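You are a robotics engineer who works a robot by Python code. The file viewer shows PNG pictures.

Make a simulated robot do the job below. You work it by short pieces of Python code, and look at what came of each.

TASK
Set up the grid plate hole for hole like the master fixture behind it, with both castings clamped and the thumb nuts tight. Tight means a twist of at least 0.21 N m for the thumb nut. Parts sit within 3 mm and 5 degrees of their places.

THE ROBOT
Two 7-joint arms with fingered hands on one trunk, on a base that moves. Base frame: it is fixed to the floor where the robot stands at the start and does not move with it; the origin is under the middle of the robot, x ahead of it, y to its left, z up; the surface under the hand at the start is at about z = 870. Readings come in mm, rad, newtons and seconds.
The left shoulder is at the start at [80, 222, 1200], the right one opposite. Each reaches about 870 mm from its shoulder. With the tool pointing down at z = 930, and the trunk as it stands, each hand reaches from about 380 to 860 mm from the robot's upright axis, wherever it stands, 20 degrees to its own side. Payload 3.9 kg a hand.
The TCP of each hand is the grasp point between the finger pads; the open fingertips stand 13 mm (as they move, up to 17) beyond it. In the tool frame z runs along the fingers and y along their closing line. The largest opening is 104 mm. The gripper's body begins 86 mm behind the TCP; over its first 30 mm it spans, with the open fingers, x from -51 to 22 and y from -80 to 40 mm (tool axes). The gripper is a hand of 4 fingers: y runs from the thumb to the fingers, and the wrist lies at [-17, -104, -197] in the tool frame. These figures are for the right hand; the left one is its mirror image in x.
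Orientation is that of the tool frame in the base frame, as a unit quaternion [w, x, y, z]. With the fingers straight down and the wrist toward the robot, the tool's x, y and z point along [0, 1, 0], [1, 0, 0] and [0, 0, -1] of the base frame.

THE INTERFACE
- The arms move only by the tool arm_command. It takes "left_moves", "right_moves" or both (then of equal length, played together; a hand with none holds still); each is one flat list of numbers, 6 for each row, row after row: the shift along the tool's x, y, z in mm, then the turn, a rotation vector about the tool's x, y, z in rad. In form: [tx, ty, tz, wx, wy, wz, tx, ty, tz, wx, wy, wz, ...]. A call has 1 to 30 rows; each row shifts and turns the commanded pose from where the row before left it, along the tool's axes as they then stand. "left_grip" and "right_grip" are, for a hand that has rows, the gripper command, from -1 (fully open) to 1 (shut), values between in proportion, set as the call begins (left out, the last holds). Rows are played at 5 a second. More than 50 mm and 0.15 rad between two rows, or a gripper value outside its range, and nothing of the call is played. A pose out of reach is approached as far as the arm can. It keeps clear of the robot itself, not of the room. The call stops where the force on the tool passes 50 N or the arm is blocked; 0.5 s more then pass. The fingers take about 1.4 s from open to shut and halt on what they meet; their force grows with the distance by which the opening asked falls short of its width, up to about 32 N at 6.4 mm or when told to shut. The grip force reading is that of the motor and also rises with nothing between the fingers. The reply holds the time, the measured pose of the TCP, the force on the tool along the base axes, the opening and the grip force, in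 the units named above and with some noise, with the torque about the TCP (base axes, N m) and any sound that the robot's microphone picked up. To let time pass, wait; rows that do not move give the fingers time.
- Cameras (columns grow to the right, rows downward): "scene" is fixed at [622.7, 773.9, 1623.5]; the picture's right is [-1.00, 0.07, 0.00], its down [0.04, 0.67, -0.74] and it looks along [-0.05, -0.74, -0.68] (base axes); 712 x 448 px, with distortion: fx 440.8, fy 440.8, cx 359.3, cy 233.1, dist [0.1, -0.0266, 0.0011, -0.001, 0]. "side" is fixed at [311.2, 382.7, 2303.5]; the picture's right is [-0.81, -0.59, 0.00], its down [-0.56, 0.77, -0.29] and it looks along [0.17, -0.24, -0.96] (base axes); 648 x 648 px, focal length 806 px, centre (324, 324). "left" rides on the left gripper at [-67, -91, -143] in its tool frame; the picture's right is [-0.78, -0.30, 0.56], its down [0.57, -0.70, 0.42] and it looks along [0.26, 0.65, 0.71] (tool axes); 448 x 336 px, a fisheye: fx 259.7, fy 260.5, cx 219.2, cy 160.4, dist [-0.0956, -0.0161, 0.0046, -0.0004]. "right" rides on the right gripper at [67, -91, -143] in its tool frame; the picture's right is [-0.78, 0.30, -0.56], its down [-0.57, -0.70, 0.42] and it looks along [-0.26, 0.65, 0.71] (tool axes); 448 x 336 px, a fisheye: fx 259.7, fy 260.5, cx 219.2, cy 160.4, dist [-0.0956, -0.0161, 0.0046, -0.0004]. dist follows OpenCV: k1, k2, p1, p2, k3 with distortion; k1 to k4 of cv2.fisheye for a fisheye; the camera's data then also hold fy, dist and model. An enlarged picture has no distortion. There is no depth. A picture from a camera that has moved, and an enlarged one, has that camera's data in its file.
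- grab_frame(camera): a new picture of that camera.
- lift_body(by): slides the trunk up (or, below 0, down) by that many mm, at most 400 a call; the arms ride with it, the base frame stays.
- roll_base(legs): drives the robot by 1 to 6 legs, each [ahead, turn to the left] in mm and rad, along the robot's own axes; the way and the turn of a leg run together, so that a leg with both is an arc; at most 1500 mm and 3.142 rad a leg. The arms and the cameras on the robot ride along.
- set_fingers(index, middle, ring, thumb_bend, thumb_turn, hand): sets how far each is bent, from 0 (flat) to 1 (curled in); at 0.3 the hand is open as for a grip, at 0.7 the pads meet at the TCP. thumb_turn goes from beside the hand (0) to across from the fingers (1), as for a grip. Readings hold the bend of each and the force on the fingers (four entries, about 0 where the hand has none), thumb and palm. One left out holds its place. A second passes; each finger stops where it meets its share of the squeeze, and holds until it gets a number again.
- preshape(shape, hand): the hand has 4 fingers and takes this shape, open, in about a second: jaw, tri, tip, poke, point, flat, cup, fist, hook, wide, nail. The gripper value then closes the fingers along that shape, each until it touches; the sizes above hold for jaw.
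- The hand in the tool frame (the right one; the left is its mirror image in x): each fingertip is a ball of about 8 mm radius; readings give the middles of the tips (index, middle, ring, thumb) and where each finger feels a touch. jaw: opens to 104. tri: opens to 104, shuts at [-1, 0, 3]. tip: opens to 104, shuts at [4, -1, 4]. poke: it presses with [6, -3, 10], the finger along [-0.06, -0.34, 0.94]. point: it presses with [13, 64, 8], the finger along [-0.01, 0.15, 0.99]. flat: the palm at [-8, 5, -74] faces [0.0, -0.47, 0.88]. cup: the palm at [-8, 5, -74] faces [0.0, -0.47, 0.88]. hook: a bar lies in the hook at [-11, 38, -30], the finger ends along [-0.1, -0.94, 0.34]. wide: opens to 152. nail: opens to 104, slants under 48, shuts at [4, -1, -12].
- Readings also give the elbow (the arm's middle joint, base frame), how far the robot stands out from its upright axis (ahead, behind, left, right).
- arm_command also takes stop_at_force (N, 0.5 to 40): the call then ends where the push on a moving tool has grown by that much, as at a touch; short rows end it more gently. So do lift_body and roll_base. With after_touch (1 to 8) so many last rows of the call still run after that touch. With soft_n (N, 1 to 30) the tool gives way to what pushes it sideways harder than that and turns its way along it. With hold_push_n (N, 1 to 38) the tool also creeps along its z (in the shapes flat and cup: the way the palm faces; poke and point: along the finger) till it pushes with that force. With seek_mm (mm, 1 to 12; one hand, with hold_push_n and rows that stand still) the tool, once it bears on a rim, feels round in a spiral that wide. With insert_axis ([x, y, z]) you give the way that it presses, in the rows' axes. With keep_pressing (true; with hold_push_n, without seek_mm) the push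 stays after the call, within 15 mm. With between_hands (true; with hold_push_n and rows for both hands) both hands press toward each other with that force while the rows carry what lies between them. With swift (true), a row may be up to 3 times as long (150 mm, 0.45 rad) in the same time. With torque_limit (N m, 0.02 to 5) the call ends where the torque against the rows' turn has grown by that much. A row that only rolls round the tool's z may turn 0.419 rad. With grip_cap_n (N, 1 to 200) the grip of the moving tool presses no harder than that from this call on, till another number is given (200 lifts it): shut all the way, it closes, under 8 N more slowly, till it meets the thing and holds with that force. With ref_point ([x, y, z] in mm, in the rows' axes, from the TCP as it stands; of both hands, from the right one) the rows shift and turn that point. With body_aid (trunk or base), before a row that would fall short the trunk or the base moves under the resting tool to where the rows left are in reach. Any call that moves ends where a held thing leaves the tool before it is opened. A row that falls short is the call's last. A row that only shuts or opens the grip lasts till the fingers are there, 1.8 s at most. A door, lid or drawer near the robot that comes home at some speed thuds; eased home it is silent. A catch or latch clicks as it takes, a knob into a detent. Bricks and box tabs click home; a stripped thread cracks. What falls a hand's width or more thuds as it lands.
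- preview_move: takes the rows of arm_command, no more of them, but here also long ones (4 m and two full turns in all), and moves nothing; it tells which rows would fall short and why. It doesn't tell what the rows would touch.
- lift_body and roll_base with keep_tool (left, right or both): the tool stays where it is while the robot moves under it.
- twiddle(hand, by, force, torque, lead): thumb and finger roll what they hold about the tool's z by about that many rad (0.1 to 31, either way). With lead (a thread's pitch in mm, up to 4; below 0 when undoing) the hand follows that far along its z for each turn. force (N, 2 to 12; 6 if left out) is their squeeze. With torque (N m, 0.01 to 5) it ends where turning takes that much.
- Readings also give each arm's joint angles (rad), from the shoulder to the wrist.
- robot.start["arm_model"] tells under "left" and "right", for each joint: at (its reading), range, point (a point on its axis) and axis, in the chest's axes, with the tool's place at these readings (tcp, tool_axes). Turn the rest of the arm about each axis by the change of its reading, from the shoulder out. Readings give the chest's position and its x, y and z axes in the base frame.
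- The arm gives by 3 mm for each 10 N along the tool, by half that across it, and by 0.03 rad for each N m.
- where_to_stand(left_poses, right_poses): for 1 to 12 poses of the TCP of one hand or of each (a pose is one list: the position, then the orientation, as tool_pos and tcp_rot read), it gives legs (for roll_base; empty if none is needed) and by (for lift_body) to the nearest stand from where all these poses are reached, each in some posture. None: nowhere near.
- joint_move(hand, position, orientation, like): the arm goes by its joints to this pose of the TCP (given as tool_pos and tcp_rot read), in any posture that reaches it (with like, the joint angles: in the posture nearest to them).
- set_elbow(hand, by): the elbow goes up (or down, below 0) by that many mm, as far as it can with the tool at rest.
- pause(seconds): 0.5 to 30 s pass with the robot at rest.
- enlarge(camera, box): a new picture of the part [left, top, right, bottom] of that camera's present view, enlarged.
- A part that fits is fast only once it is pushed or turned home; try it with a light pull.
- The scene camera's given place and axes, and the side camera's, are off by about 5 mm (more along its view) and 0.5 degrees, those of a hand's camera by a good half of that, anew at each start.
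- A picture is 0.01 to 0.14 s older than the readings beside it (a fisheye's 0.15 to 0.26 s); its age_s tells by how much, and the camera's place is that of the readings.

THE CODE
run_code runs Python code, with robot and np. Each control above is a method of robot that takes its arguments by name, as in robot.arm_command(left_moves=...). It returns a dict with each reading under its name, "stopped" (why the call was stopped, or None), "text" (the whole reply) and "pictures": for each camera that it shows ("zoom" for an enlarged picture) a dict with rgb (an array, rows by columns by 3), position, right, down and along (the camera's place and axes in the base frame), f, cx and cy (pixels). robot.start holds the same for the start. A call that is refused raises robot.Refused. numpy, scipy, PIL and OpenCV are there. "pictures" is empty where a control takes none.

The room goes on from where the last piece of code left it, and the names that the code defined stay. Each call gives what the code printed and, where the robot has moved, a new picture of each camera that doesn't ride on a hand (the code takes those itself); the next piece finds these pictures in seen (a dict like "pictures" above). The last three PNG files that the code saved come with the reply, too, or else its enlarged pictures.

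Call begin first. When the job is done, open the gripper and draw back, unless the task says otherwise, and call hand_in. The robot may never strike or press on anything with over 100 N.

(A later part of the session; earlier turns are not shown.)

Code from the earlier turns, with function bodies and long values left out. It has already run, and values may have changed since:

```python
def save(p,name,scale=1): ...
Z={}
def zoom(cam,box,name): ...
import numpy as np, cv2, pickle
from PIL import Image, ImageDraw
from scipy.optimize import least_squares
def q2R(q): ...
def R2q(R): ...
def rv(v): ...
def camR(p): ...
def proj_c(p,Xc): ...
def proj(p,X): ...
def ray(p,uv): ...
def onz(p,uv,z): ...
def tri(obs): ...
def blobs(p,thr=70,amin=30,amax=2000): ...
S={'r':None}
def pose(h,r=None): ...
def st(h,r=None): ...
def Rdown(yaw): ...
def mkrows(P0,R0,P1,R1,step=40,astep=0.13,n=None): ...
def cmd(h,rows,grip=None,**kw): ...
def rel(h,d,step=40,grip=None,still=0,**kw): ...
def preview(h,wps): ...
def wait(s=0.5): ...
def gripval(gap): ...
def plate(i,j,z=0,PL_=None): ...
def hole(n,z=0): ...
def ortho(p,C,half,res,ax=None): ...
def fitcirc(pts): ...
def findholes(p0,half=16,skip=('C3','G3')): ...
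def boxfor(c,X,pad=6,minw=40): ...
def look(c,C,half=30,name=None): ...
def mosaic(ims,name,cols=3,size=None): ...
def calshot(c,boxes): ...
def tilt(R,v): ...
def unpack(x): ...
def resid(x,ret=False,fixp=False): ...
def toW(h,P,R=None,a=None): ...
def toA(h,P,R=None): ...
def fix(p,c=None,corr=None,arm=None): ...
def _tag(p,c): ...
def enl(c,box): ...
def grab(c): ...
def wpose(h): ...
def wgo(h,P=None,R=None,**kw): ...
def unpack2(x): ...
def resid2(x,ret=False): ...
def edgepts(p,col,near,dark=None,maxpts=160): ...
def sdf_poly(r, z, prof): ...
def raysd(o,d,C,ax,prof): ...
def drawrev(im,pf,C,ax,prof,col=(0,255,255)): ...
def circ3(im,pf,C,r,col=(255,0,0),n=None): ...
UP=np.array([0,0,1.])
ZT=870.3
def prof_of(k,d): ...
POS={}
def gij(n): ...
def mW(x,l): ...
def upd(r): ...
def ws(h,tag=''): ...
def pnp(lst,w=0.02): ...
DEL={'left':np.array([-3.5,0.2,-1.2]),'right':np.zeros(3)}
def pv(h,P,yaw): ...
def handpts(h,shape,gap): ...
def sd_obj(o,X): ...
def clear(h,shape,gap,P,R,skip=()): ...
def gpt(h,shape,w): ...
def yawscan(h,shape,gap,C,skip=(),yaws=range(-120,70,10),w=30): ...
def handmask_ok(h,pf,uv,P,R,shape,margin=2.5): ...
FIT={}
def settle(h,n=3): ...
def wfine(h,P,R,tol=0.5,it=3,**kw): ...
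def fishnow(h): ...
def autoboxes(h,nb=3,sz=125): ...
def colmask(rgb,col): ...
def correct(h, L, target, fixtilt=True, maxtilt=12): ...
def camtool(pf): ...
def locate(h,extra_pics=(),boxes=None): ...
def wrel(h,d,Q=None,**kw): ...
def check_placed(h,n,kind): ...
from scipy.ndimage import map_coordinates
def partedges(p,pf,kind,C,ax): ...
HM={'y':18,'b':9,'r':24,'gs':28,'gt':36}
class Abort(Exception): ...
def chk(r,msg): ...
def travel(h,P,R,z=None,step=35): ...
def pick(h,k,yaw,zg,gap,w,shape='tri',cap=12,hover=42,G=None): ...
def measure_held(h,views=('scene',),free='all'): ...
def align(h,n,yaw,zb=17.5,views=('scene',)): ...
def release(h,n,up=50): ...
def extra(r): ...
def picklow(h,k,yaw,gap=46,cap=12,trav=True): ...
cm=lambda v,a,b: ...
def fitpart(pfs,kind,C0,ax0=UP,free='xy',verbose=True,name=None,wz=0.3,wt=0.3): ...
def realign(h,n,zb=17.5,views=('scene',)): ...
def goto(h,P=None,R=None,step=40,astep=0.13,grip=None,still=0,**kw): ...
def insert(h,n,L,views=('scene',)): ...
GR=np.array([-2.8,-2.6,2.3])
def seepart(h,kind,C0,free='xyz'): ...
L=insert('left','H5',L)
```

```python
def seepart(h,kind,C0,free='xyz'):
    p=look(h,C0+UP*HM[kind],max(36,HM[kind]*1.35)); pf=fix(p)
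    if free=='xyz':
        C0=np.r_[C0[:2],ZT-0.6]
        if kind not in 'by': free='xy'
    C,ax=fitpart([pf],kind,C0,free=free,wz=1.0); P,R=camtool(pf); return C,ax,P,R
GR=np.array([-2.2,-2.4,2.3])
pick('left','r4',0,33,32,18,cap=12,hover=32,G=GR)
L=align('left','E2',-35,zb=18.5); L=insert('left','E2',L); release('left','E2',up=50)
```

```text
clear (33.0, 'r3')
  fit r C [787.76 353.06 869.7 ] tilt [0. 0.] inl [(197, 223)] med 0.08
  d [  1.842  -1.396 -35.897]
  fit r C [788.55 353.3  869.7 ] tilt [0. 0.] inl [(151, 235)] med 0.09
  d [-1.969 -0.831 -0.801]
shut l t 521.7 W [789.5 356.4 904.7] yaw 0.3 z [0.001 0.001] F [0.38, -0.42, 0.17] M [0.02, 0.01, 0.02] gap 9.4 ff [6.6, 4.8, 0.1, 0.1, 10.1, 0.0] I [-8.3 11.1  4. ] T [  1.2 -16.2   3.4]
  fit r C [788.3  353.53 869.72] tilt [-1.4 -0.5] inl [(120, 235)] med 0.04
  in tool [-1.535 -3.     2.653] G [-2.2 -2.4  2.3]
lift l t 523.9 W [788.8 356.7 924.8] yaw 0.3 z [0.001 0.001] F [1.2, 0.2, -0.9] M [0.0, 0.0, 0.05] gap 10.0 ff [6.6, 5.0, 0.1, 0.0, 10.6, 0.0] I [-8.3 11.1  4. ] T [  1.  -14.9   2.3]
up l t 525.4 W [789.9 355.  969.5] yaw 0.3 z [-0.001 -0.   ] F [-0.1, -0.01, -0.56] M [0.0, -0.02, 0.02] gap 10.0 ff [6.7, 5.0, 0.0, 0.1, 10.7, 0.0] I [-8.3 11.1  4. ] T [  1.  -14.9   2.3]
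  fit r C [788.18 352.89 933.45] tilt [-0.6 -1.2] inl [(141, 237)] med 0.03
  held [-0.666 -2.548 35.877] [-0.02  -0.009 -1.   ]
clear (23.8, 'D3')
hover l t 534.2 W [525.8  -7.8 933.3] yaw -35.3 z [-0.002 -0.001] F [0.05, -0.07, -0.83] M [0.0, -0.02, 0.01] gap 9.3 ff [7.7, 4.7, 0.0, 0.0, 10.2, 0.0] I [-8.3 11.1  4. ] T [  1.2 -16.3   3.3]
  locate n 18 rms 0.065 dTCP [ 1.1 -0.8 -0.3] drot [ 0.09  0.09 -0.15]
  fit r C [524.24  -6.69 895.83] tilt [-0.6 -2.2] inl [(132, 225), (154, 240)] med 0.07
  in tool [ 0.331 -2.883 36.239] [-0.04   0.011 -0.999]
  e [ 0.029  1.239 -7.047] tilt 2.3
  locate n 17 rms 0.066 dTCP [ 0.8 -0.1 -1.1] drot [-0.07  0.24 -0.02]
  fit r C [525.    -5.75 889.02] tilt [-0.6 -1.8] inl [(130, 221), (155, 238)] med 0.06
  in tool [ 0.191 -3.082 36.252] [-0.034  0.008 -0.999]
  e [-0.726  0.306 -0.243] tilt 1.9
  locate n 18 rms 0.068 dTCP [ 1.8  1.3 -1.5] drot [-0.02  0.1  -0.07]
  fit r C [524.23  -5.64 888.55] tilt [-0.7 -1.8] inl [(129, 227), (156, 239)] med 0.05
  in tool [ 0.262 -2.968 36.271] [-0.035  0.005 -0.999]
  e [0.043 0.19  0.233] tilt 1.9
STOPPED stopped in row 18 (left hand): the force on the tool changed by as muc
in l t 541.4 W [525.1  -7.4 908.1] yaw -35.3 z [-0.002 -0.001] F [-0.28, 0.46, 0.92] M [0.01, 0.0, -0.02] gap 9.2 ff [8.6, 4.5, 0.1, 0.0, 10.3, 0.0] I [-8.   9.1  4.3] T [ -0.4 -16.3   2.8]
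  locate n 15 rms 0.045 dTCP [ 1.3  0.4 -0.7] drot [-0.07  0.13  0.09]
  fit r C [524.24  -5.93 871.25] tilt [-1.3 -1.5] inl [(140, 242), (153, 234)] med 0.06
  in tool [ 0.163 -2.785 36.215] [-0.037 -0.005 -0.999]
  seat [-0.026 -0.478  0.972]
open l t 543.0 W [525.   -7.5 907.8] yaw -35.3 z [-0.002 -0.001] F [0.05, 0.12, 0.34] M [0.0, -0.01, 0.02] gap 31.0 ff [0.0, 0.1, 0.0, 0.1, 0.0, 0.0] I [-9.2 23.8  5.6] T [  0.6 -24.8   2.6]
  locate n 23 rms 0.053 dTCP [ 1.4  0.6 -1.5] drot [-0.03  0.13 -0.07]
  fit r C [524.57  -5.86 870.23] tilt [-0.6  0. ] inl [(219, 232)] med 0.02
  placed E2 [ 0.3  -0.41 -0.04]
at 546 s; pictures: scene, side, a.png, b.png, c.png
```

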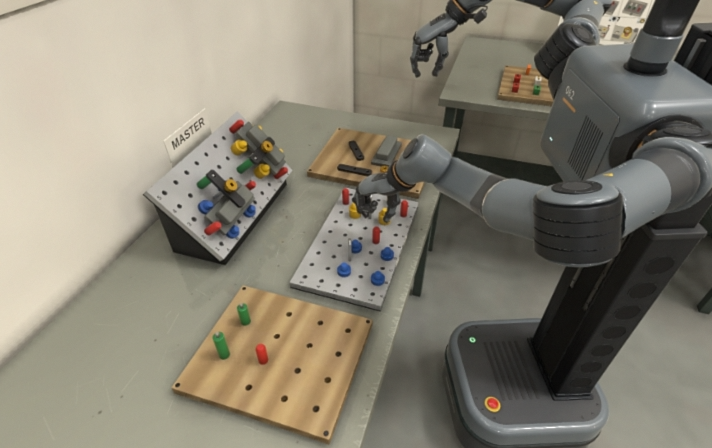

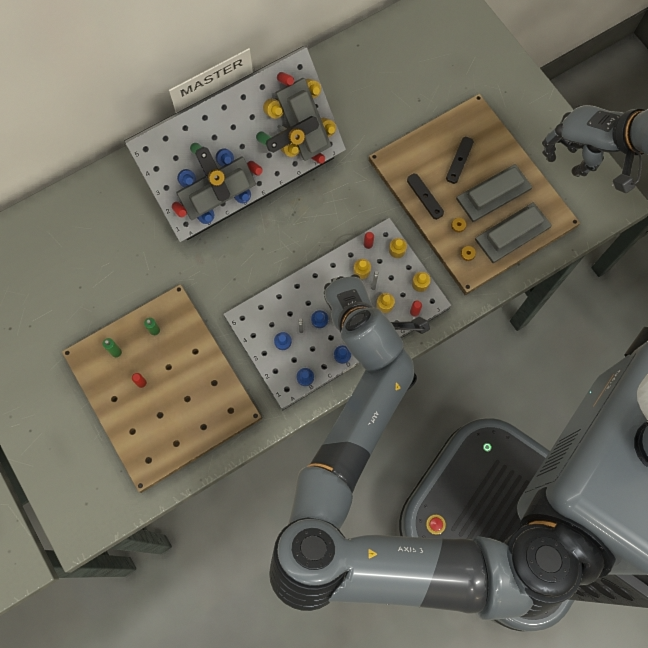

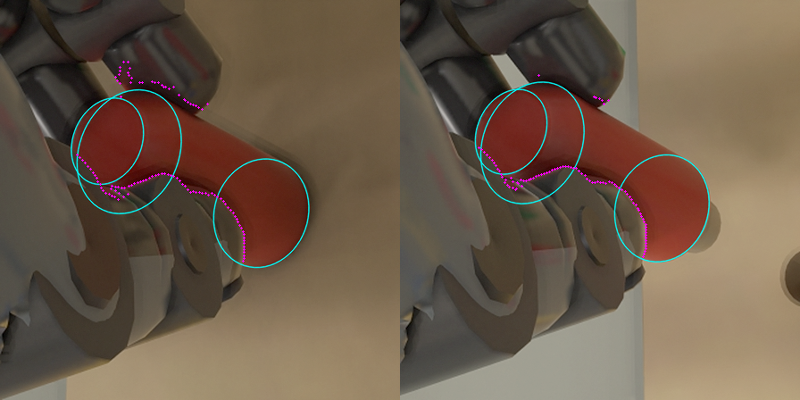

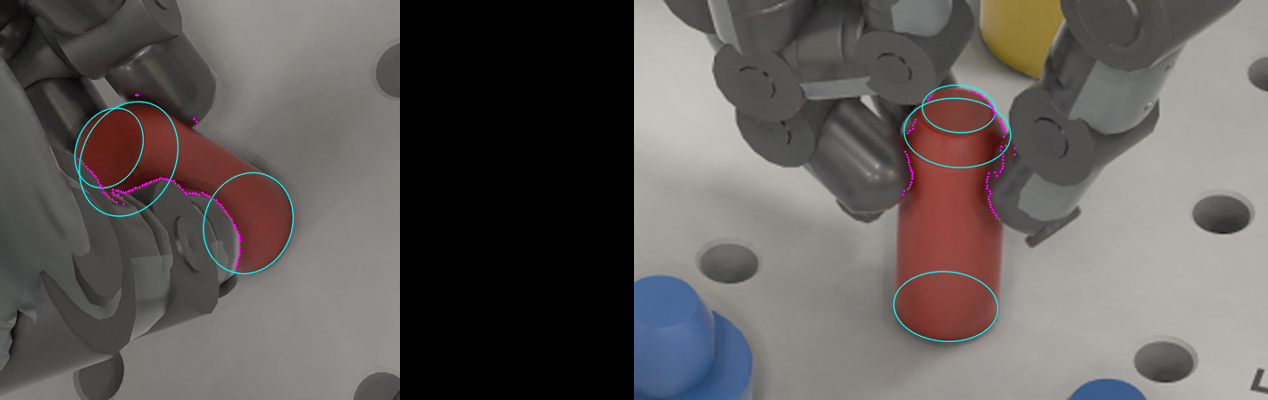

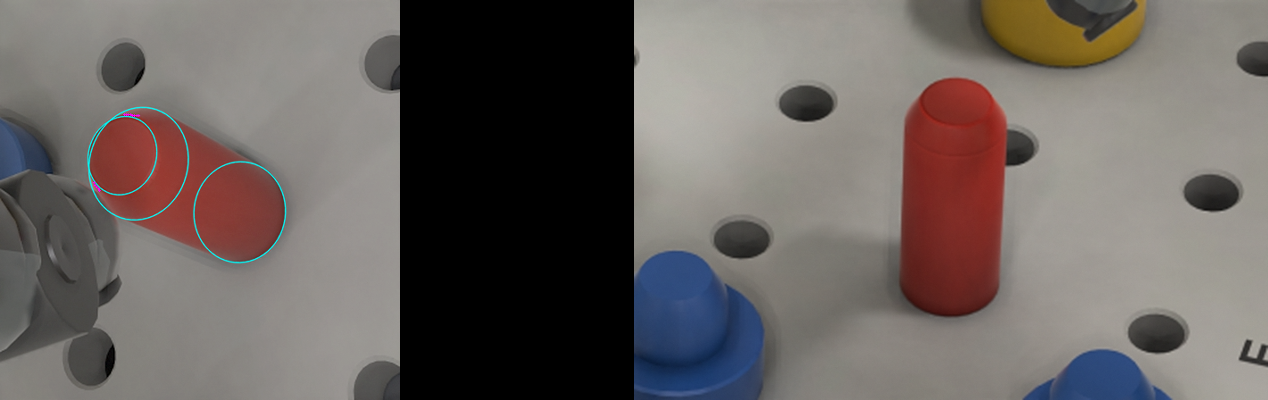

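```python
print(yawscan('left','tri',32,POS['r3']+UP*33,['r3'],yaws=range(10,41,5),w=18)); t=pv('left',POS['r3']+UP*35,25); print(t)
if 'every row' in t:
    pick('left','r3',25,33,32,18,cap=12,hover=32,G=GR)
    L=align('left','A2',-12,zb=18.5); L=insert('left','A2',L); release('left','A2',up=50)
```

```text
{10: (6.2, 'g_t'), 15: (8.9, 'g_t'), 20: (12.4, 'g_t'), 25: (16.3, 'g_t'), 30: (20.6, 'g_t'), 35: (25.0, 'g_t'), 40: (29.4, 'g_t')}
every row is in reach
clear (15.9, 'g_t')
  fit r C [768.7  299.16 869.7 ] tilt [0. 0.] inl [(179, 226)] med 0.08
  d [  0.044  -0.471 -32.938]
  fit r C [768.61 301.2  869.7 ] tilt [0. 0.] inl [(186, 238)] med 0.12
  d [ 2.423  1.787 -1.853]
shut l t 558.9 W [770.5 304.2 906.1] yaw 24.9 z [-0.001 -0.002] F [-0.1, 0.2, 0.01] M [-0.02, -0.03, -0.01] gap 9.4 ff [4.5, 2.8, 0.1, 0.0, 6.8, 0.0] I [-8.2 13.   4.1] T [  0.3 -15.2   2.8]
  fit r C [770.33 300.6  869.72] tilt [ 1.  -2.3] inl [(133, 221)] med 0.05
  in tool [-4.141 -3.404  2.69 ] G [-2.2 -2.4  2.3]
lift l t 561.1 W [770.4 305.1 925.8] yaw 24.9 z [ 0.    -0.003] F [0.0, 0.1, -2.3] M [-0.01, 0.02, 0.0] gap 9.8 ff [6.3, 4.6, 0.0, 0.1, 9.5, 0.0] I [-8.2 13.   4.1] T [  0.8 -15.1   3.1]
up l t 562.7 W [770.1 304.8 970.7] yaw 24.7 z [-0.001 -0.002] F [-0.24, -0.11, -0.66] M [-0.02, 0.01, -0.01] gap 9.6 ff [6.7, 4.1, 0.0, 0.1, 9.3, 0.0] I [-8.2 13.   4.1] T [  0.8 -15.1   3.1]
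  fit r C [769.41 300.13 935.33] tilt [ 1.5 -3.1] inl [(158, 229)] med 0.03
  held [-1.535 -2.869 36.219] [-0.063  0.    -0.998]
clear (21.5, 'B3')
hover l t 569.9 W [589.2 146.2 930.7] yaw -11.9 z [-0.003 -0.001] F [-0.28, 0.28, -1.05] M [0.02, -0.06, -0.01] gap 9.9 ff [7.7, 3.9, 0.1, 0.1, 9.6, 0.0] I [-8.2 13.   4.1] T [ -0.2 -14.8   2.8]
  locate n 32 rms 0.057 dTCP [ 0.2  1.8 -0.4] drot [-0.26 -0.   -0.12]
  fit r C [586.88 143.64 893.72] tilt [-0.6 -2.2] inl [(167, 240), (126, 236)] med 0.04
  in tool [-2.074 -2.664 36.788] [-0.047 -0.001 -0.999]
  e [-2.67  -0.738 -4.941] tilt 2.3
  locate n 26 rms 0.066 dTCP [-0.7  1.4 -0.3] drot [-0.24 -0.07 -0.1 ]
  fit r C [583.89 143.28 889.38] tilt [-0.5 -1.8] inl [(169, 242), (123, 234)] med 0.03
  in tool [-1.935 -2.531 36.886] [-0.041  0.    -0.999]
  e [ 0.327 -0.382 -0.596] tilt 1.9
STOPPED stopped in row 18 (left hand): the force on the tool changed by as muc
in l t 576.0 W [586.4 143.8 908.4] yaw -11.9 z [-0.001 -0.002] F [0.37, 0.55, 0.7] M [0.03, -0.01, 0.01] gap 10.9 ff [8.2, 3.5, 0.0, 0.0, 9.3, 0.0] I [-8.4 12.2  4.4] T [ -0.6 -16.1   1.7]
  locate n 22 rms 0.056 dTCP [-0.4  1.5  0.2] drot [-0.26 -0.12 -0.05]
  fit r C [584.15 142.37 871.29] tilt [-0.5 -1.6] inl [(170, 241), (122, 232)] med 0.05
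  in tool [-2.272 -2.779 36.801] [-0.038 -0.001 -0.999]
  seat [-0.059 -0.529  1.013]
open l t 577.6 W [586.3 143.6 908.3] yaw -11.9 z [-0.003 -0.001] F [0.07, 0.18, 0.36] M [0.01, 0.01, -0.02] gap 31.1 ff [0.1, 0.1, 0.0, 0.0, 0.0, 0.1] I [-9.3 23.1  3.7] T [  0.3 -25.1   3.3]
  locate n 34 rms 0.050 dTCP [-0.1  1.5 -0.9] drot [-0.07  0.01 -0.03]
  fit r C [584.25 142.36 871.09] tilt [-0.8 -0.3] inl [(222, 230)] med 0.03
  placed A2 [ 0.04 -0.54  0.81]
at 580 s; pictures: scene, side, a.png, b.png, c.png
```

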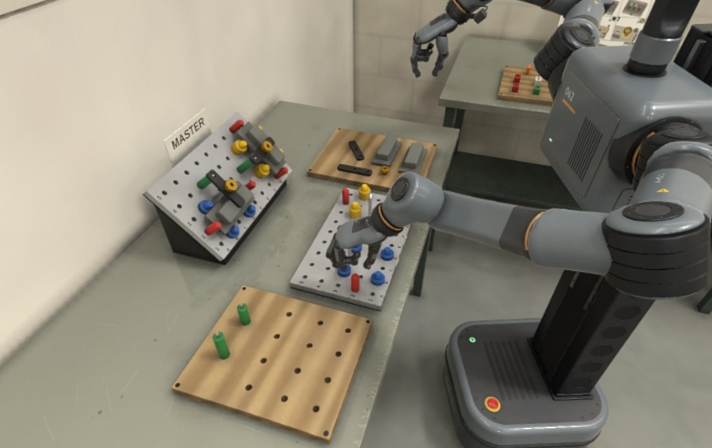

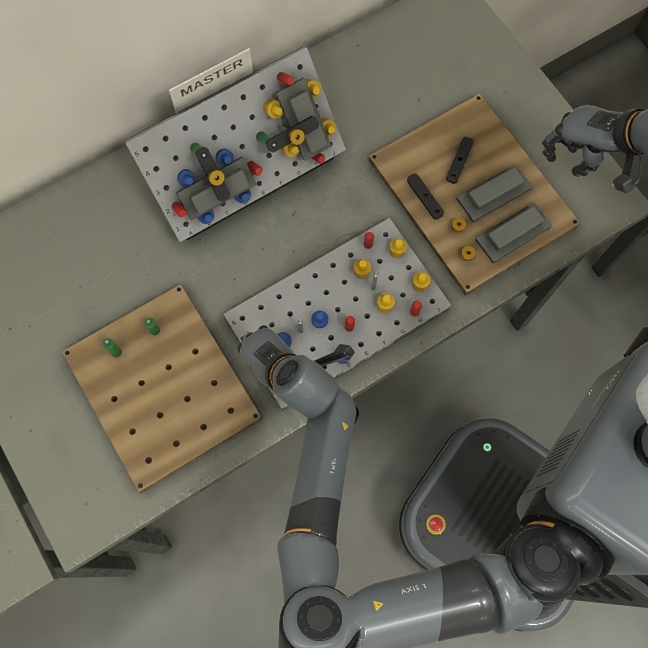

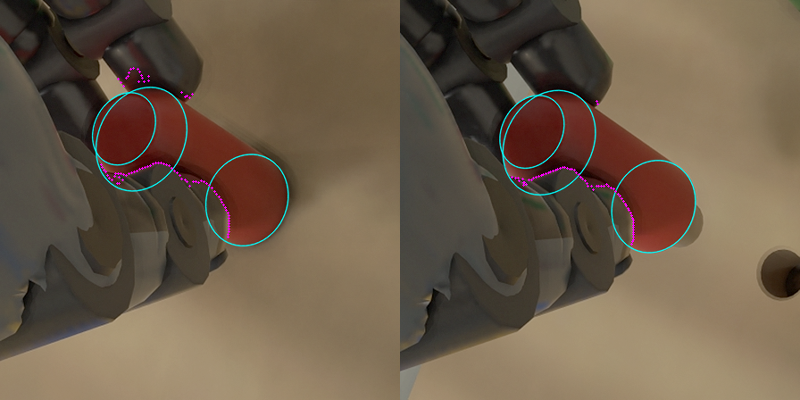

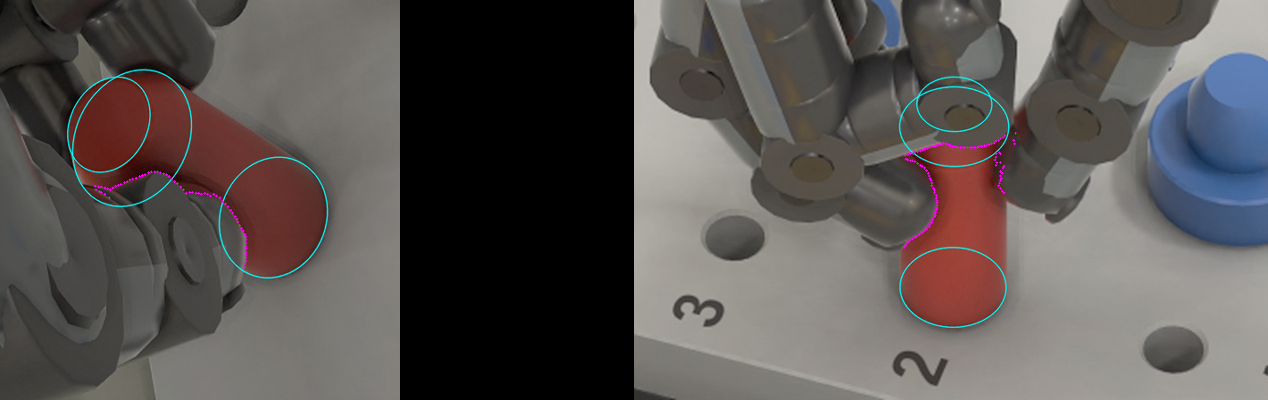

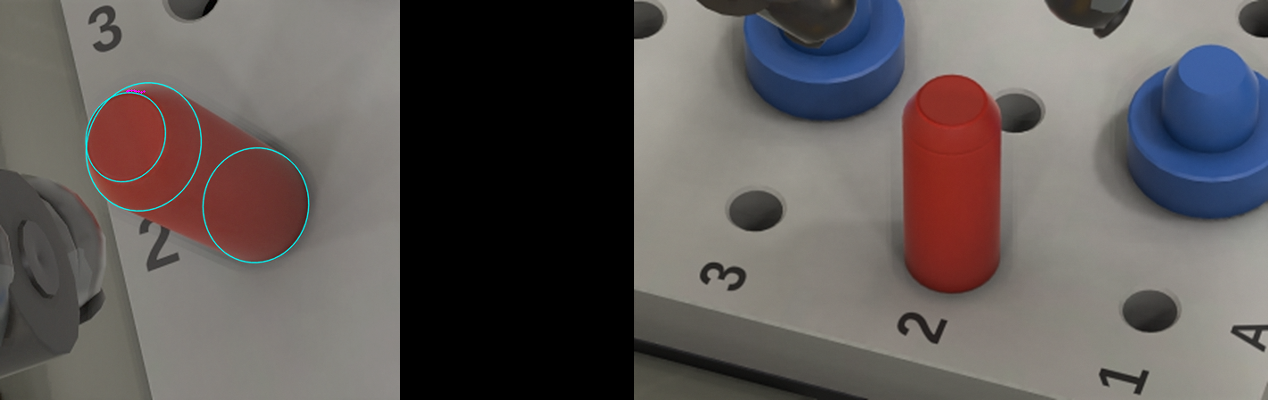

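```python
travel('left',np.array([600,430,0.]),Rdown(0),z=1060); ws('left')
h='right'; ws(h)
upd(robot.preshape(shape='tri',hand='right')); cmd(h,[[0]*6],grip=gripval(44))
wgo(h,[480,-250,1080],Rdown(-22)); ws(h)
tp=plate(3.5,3.6); print(clear(h,'tri',44,tp+UP*30,Rdown(-22)))
travel(h,tp,Rdown(-22),z=1040); chk(wgo(h,tp+UP*50,Rdown(-22),step=15),'d'); settle(h); ws(h); print(S['r']['right_elbow'])
def tipcheck(h,name='a'):
    T=[]
    for i in range(3):
        wrel(h,[0,0,2*(-1)**i],still=2); T.append(S['r'][h+'_fingertips'])
    T=np.mean(T,0); print(T); L=locate(h); ims=[]
    for c,hf in [(h,48),('scene',60)]:
        p=look(c,L['P'],hf); pf=L['app'](p) if c==h else fix(p); im=(255*(p['rgb']/255.)**0.6).astype(np.uint8)
        for t in T: circ3(im,pf,L['P']+L['R']@(t+DEL[h]),8)
        ims.append(im); Z['tc'+c]=(pf,L,T)
    Image.fromarray(np.concatenate([cv2.resize(i,(int(i.shape[1]*700/i.shape[0]),700),interpolation=cv2.INTER_CUBIC) for i in ims],1)).save(name+'.png')
tipcheck(h)
```

```text
l t 584.5 W [ 598.   427.6 1055.9] yaw -0.2 z [ 0.001 -0.002] F [0.6, -0.5, 0.6] M [-0.02, 0.02, 0.02] gap 31.1 ff [0.0, 0.0, 0.0, 0.0, 0.1, 0.1] I [-8.9 24.1  3.5] T [  0.3 -25.1   3.3]
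 r t 584.5 W [ 361.9 -373.5 1133.9] yaw -7.1 z [-0.002  0.004] F [-1.0, -0.1, -0.9] M [-0.03, -0.02, 0.01] gap 27.9 ff [0.1, 0.0, 0.0, 0.0, 0.0, 0.0] I [ 9.4 22.2  3.7] T [  0.1 -23.1   3.2]
 r t 589.4 W [ 481.9 -247.1 1078.2] yaw -21.9 z [-0.002 -0.003] F [0.1, 0.2, -0.5] M [0.01, 0.0, 0.01] gap 42.9 ff [0.1, 0.0, 0.0, 0.1, 0.0, 0.0] I [ 8.7 28.3  3.8] T [ -0.1 -30.3   2.8]
(19.8, 'D3')
 r t 595.0 W [628.8 -26.5 922.5] yaw -22.1 z [-0.001 -0.004] F [0.09, 0.25, -0.16] M [0.01, 0.01, -0.01] gap 42.9 ff [0.1, 0.0, 0.0, 0.0, 0.0, 0.0] I [ 8.7 28.3  3.8] T [ -0.1 -30.3   2.8]
[372.2, -275.5, 1251.2]
[[  8.7  28.3   3.8]
 [-10.8  28.9   4. ]
 [-30.2  -6.8 -54.8]
 [ -0.1 -30.3   2.8]]
  locate n 17 rms 0.083 dTCP [-0.2 -1.7 -0.9] drot [ 0.13 -0.19  0.08]
at 597 s; pictures: scene, side, a.png
```

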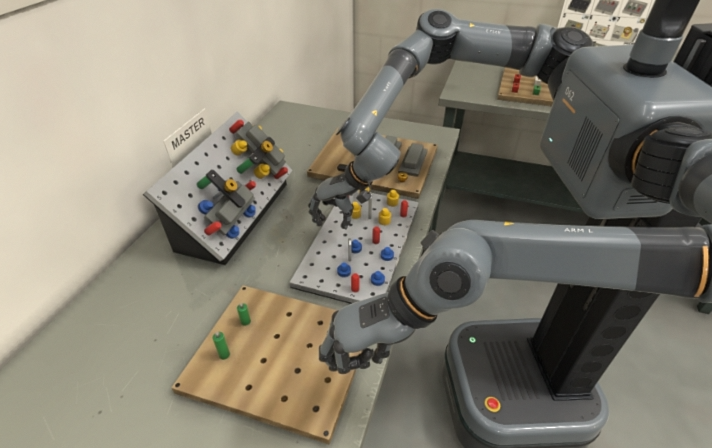

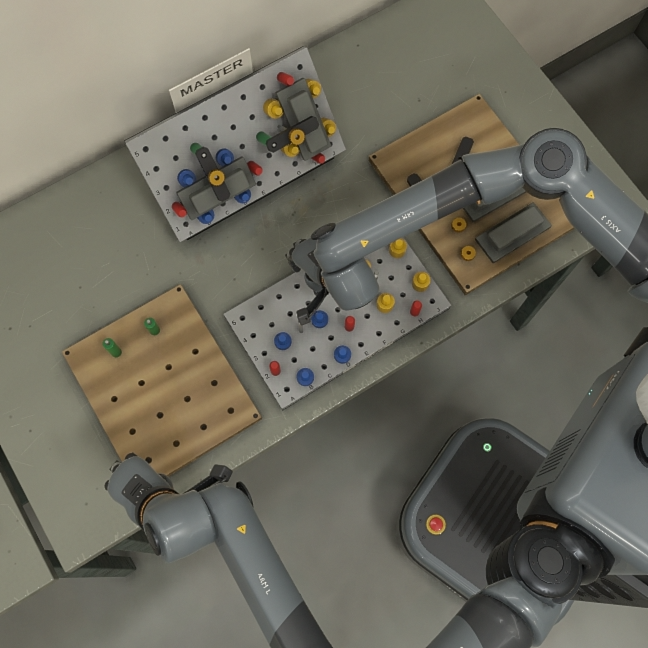

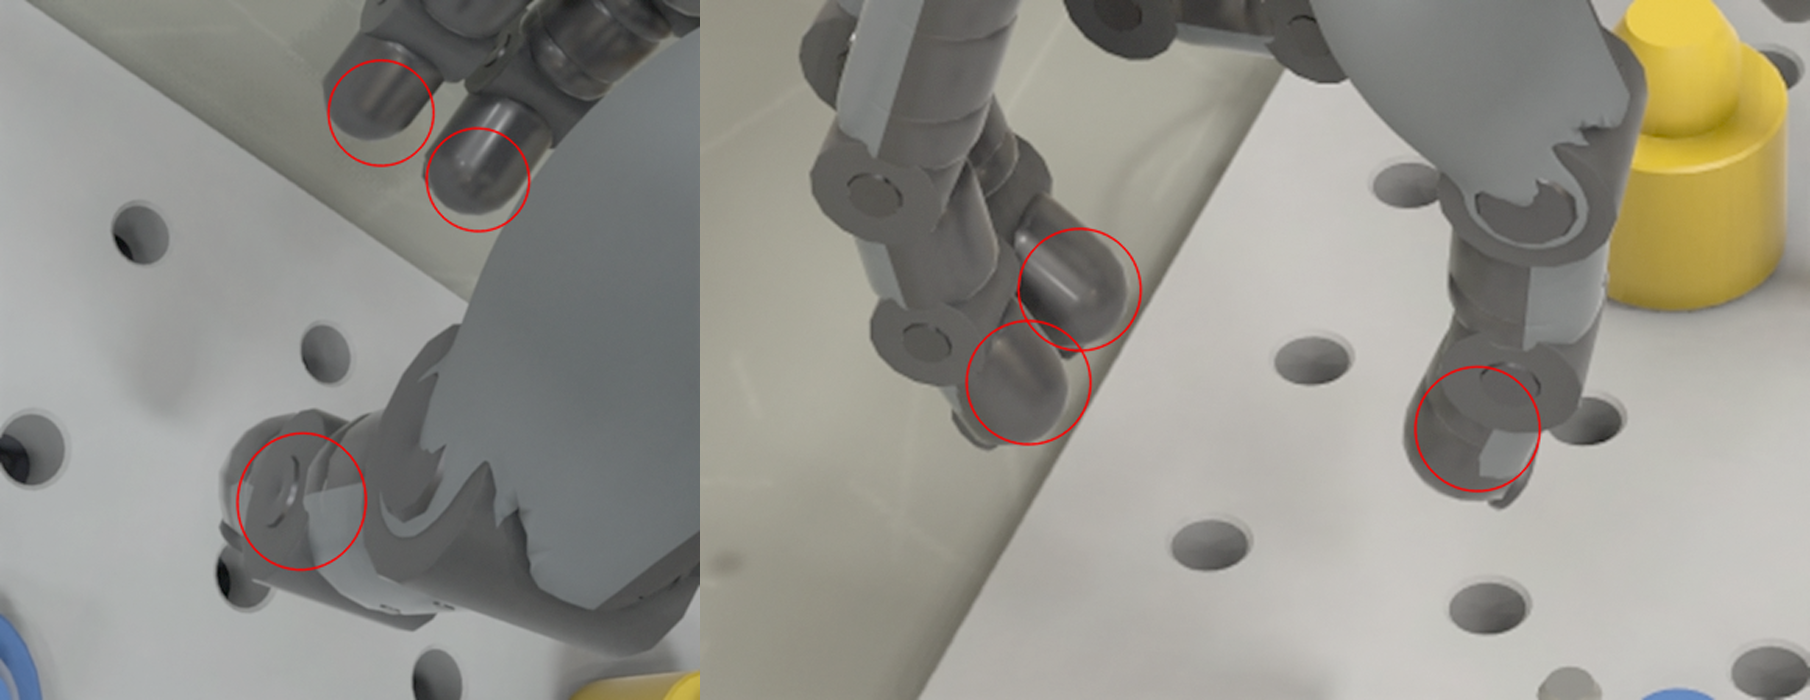

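```python
DEL['right']=np.array([2.0,1.1,-0.6])
wrel(h,[0,0,110],step=20); wgo(h,[560,-30,1040],Rdown(-22))
upd(robot.preshape(shape='jaw',hand=h)); cmd(h,[[0]*6],grip=gripval(52)); print(S['r']['right_bend'],S['r']['right_fingertips'])
def sf(**k):
    r=upd(robot.set_fingers(hand=h,**k)); print(k,r[h+'_bend'],r[h+'_fingertips'],r[h+'_finger_gap'],r[h+'_finger forces'],r[h+'_shape']); return r
sf(middle=0.0); sf(index=0.56,ring=0.56,thumb_bend=0.56)
P=wpose(h)[0]
mosaic([look('scene',P+[20,0,25],95),grab(h)],'a',2,560)
```

```text
[0.5, 0.51, 0.5, 0.5, 1.0] [[10.1, 32.7, 4.0], [-11.4, 32.8, 3.4], [-32.5, 34.5, 0.3], [0.4, -35.0, 2.9]]
{'middle': 0.0} [0.5, 0.11, 0.5, 0.48, 1.0] [[10.1, 32.7, 4.0], [-10.7, 91.1, -9.2], [-32.5, 34.5, 0.3], [0.4, -35.0, 2.9]] 54.5 [0.1, 0.1, 0.0, 0.1, 0.0, 0.0] fingers
{'index': 0.56, 'ring': 0.56, 'thumb_bend': 0.56} [0.55, 0.0, 0.56, 0.51, 1.0] [[9.7, 27.6, 3.1], [-11.3, 104.1, -19.2], [-32.1, 25.0, 0.8], [0.8, -28.4, 3.3]] 39.7 [0.1, 0.0, 0.0, 0.0, 0.0, 0.0] fingers
at 605 s; pictures: scene, side, a.png
```

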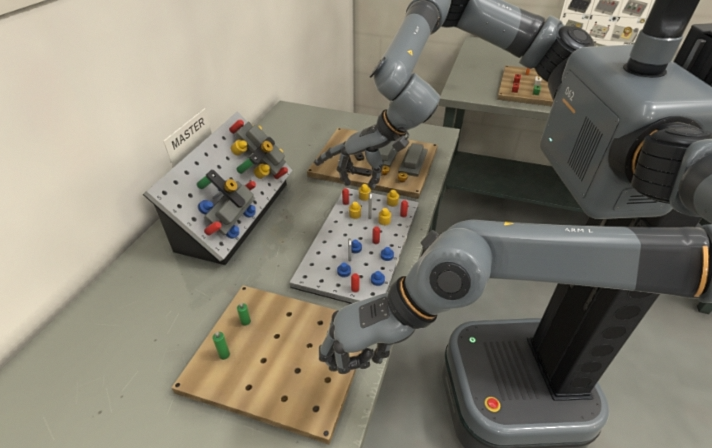

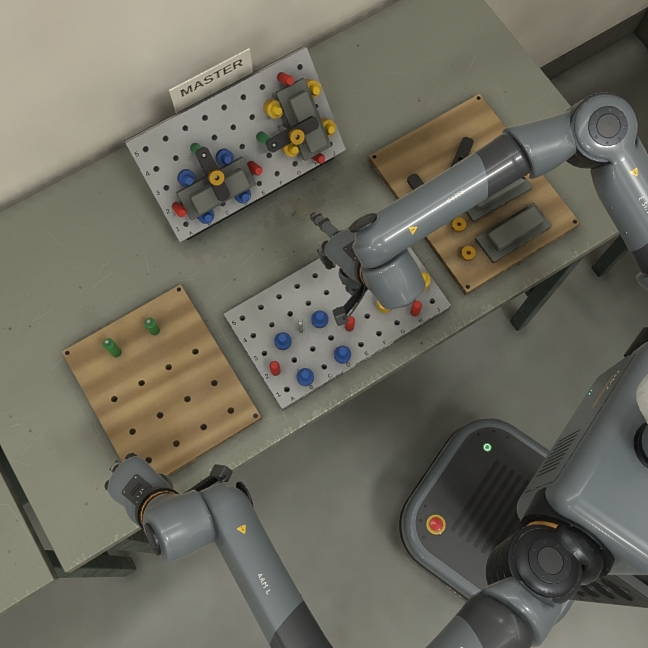

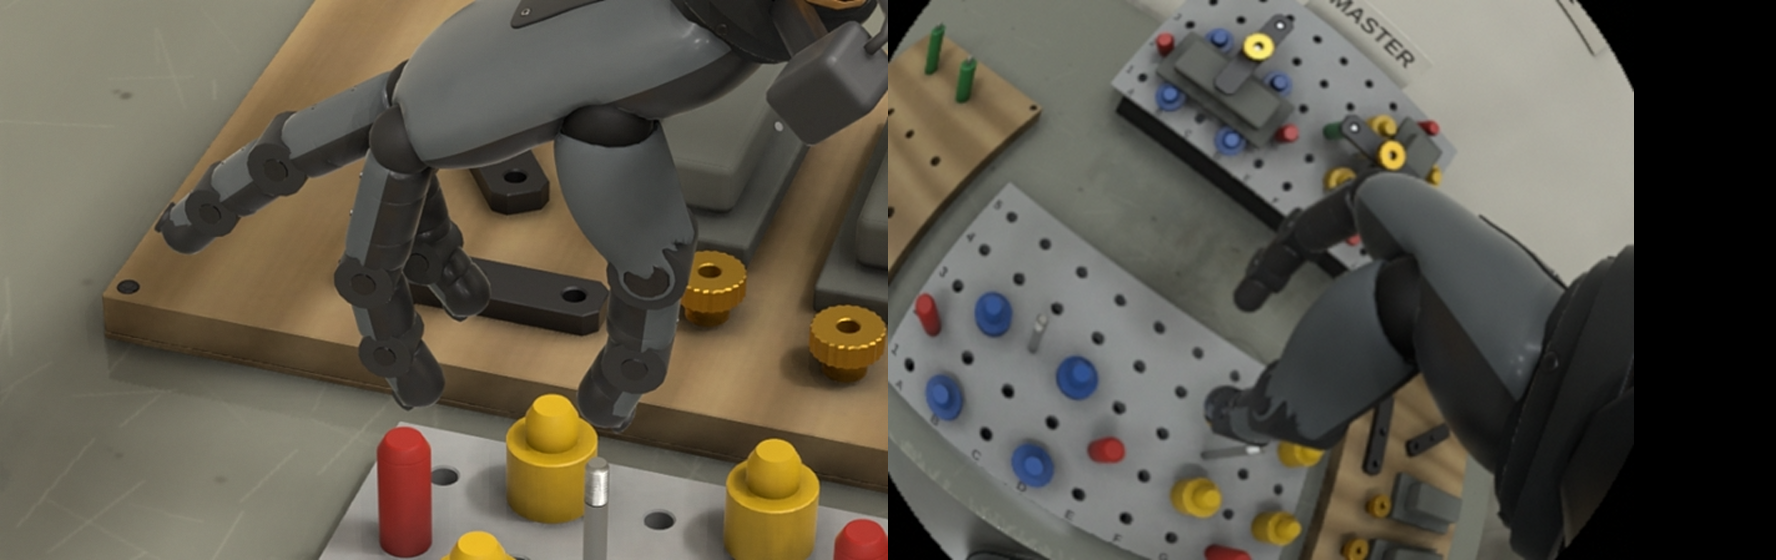

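```python
lib17=r'''
def yawR(a): return rv([0,0,np.radians(a)])
def box_sd(X,c,hs,r):
    q=np.abs(X-c)-(np.array(hs)-r); return np.linalg.norm(np.maximum(q,0),axis=-1)+np.minimum(q.max(-1),0)-r
def box_samples(boxes,camL,ds=3.0):
    # boxes: (centre, half sizes, fillet, end margin); returns ids of silhouette edge samples
    out=[]
    for bi,(c,hs,r,em) in enumerate(boxes):
        c=np.array(c,float); hs=np.array(hs,float)
        for a in range(3):
            b,d=[k for k in range(3) if k!=a]
            for sb in(-1,1):
                for sd in(-1,1):
                    v1=sb*(camL[b]-c[b])>hs[b]; v2=sd*(camL[d]-c[d])>hs[d]
                    if v1==v2: continue
                    if bi>0 and a!=2 and sd==-1: continue
                    Lh=hs[a]-(em if a!=2 else r+1)
                    if Lh<1 or (a==2 and em>r+2.5): continue
                    for t in np.linspace(-1,1,max(2,int(2*Lh/ds))):
                        u=np.zeros(3); u[a]=t*Lh/hs[a]; u[b]=sb; u[d]=sd; out.append((bi,a,u))
    return out
def box_pts(boxes,sm):
    X=[];T=[];Rr=[];N=[]
    for bi,a,u in sm:
        c,hs,r,em=boxes[bi]; hs=np.array(hs,float); m=np.ones(3); m[a]=0
        X.append(np.array(c)+u*hs-u*m*r); t=np.zeros(3); t[a]=1; T.append(t); Rr.append(r); N.append(u*m)
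    return np.array(X),np.array(T),np.array(Rr),np.array(N)
def sil(pf,boxes,sm,C,R):
    X,T,r,N=box_pts(boxes,sm); Xw=C+X@R.T; v=Xw-pf['position']; n3=np.cross(v,T@R.T); n3/=np.linalg.norm(n3,axis=1)[:,None]
    n3*=np.sign((n3*(N@R.T)).sum(1))[:,None]; return Xw+n3*r[:,None],n3,T@R.T
def occluded(pf,Xs,boxes,C,R,others=(),hands=()):
    d=pf['position']-Xs; D=np.linalg.norm(d,axis=1); d=d/D[:,None]; ts=np.r_[np.arange(5,60,2.),np.arange(60,150,4.)]
    Y=Xs[:,None]+d[:,None]*ts[None,:,None]; Yl=(Y-C)@R; occ=np.zeros(len(Xs),bool)
    for c,hs,r,em in boxes: occ|=(box_sd(Yl,np.array(c),hs,r)<-0.4).any(1)
    for o in others: occ|=(sd_obj(o,Y.reshape(-1,3)).reshape(Y.shape[:2])<1.5).any(1)
    for Xh,rh in hands:
        v=Xh[None]-Xs[:,None]; t=np.clip((v*d[:,None]).sum(-1),-8,None); dist=np.linalg.norm(v-t[...,None]*d[:,None],axis=-1); occ|=(dist<rh[None]+3).any(1)
    return occ
def search(pf,Xs,n3,T,rng,minG=0.10):
    if 'g' not in pf: pf['g']=cv2.GaussianBlur(np.sqrt(pf['rgb'].astype(np.float32)),(0,0),0.8)
    g=pf['g']; s=np.arange(-rng-0.3,rng+0.31,0.06); H,W=g.shape[:2]; V=0
    for o in(-0.8,0,0.8):
        uv=proj(pf,(Xs[:,None]+n3[:,None]*s[None,:,None]+o*T[:,None]).reshape(-1,3)).reshape(len(Xs),len(s),2)-0.5
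        V=V+np.stack([map_coordinates(g[...,c],[uv[...,1],uv[...,0]],order=1,mode='nearest') for c in range(3)],-1)/3
    ins=(uv[...,0].min(1)>1)&(uv[...,0].max(1)<W-2)&(uv[...,1].min(1)>1)&(uv[...,1].max(1)<H-2)
    from scipy.ndimage import gaussian_filter1d
    D=gaussian_filter1d(V,2.0,axis=1,order=1)/0.06; Dc=D-0.4*D.mean(-1,keepdims=True); m=np.linalg.norm(Dc,axis=-1)*np.exp(-0.5*(s/(1.5*rng))**2)
    k=m.argmax(1); ok=ins&(m.max(1)>minG*3)&(k>2)&(k<len(s)-3); return Xs+n3*s[k][:,None],ok
def fitbox(pfs,model,C0,R0,dims=(),free='xyY',rngs=(4,2,1,0.7),others=(),hands=(),freedims=False,verbose=True,pw=None):
    idx=['xyzRPY'.index(c) for c in free]; dims=np.array(dims,float); nd=len(dims) if freedims else 0; n=len(idx)
    def get(x):
        v=np.zeros(6); v[idx]=x[:n]; return C0+v[:3],rv(v[3:]/50)@R0,model(dims+x[n:] if nd else dims)
    x=np.zeros(n+nd); w=np.r_[(np.array([0.02,0.02,0.05,0.05,0.05,0.02]) if pw is None else np.array(pw))[idx],np.full(nd,0.1)]
    for rng in rngs:
        C,R,bx=get(x); E=[]
        for pf in pfs:
            sm=box_samples(bx,R.T@(pf['position']-C)); Xs,n3,T=sil(pf,bx,sm,C,R); Y,ok=search(pf,Xs,n3,T,rng); ok&=~occluded(pf,Xs,bx,C,R,others,hands)
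            d=Y-pf['position']; d/=np.linalg.norm(d,axis=1)[:,None]
            if ok.any(): E.append((pf,[a for a,k in zip(sm,ok) if k],d[ok],Y[ok]))
        def f(x):
            C,R,bx=get(x); out=[]
            for pf,sm,d,Y in E:
                Xs,n3,T=sil(pf,bx,sm,C,R); out.append((d*n3).sum(1)*np.linalg.norm(Xs-pf['position'],axis=1)-((Xs-pf['position'])*n3).sum(1))
            return np.r_[np.concatenate(out),w*x]
        def jac(x):
            f0=f(x); return np.array([(f(x+0.02*v)-f0)/0.02 for v in np.eye(len(x))]).T
        s=least_squares(f,x,jac=jac,loss='cauchy',f_scale=max(0.15,rng*0.2),max_nfev=15); x=s.x
    C,R,bx=get(x); J=s.jac; cov=np.linalg.pinv(J.T@J)*0.2**2
    if verbose: print('  box C',C.round(2),'yaw %.2f'%np.degrees(np.arctan2(R[1,0],R[0,0])),'tilt',np.degrees(R[:2,2]).round(2),'n',[len(e[1]) for e in E],'inl %.2f'%(np.abs(s.fun)<0.35).mean(),'sd',np.sqrt(np.diag(cov)).round(2)[:n],(dims+x[n:]).round(2) if nd else '')
    ims=[]
    for pf in pfs:
        im=(255*(pf['rgb']/255.)**0.7).astype(np.uint8); sm=box_samples(bx,R.T@(pf['position']-C),1.5); Xs,_,_=sil(pf,bx,sm,C,R)
        for u in proj(pf,Xs)-0.5: cv2.circle(im,(int(u[0]*16),int(u[1]*16)),10,(0,255,255),-1,cv2.LINE_AA,4)
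        for e in E:
            if e[0] is pf:
                for u in proj(pf,e[3])-0.5: cv2.circle(im,(int(u[0]*16),int(u[1]*16)),16,(255,0,255),-1,cv2.LINE_AA,4)
        ims.append(im)
    FIT['ims']=ims; FIT['dims']=dims+x[n:] if nd else dims
    return C,R
def castmodel(d):
    L,W,H,l,w,Ht=d; return [((0,0,H/2),(L/2,W/2,H/2),1.5,3),((0,0,Ht/2),(l/2,w/2,Ht/2),3,5)]
def strapmodel(d):
    L,W,H,off=d; return [((off,0,H/2),(L/2,W/2,H/2),0.8,8)]
'''
open('lib17.py','w').write(lib17); exec(lib17)
wgo(h,[520,-120,1080],Rdown(-22))
o2w=lambda u,v: np.array([470-(v-485.5)*0.35,-350-(u-485.5)*0.35,ZT])
CAST={}; ims=[]
for k,(u,v) in {'cf':(617,537),'cn':(474,755)}.items():
    C0=o2w(u,v); pfs=[fix(look(c,C0+UP*15,115)) for c in ['side','scene']]
    C,R=fitbox(pfs,castmodel,C0,yawR(68),[140,60,12,110,38,36],'xyY',(5,3,1.5,1,0.7),freedims=True); CAST[k]=(C,R); ims+=FIT['ims']
mosaic(ims,'a',2)
```

```text
box C [ 454.28 -395.04  870.3 ] yaw 66.96 tilt [0. 0.] n [56, 152] inl 0.72 sd [0.05 0.14 0.04] [139.64  57.14  11.82 111.59  33.74  34.75]
  box C [ 378.91 -345.41  870.3 ] yaw 68.71 tilt [0. 0.] n [143, 152] inl 0.97 sd [0.02 0.07 0.02] [139.42  57.86  11.98 120.58  37.21  31.73]
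at 606 s; pictures: scene, side, a.png
```

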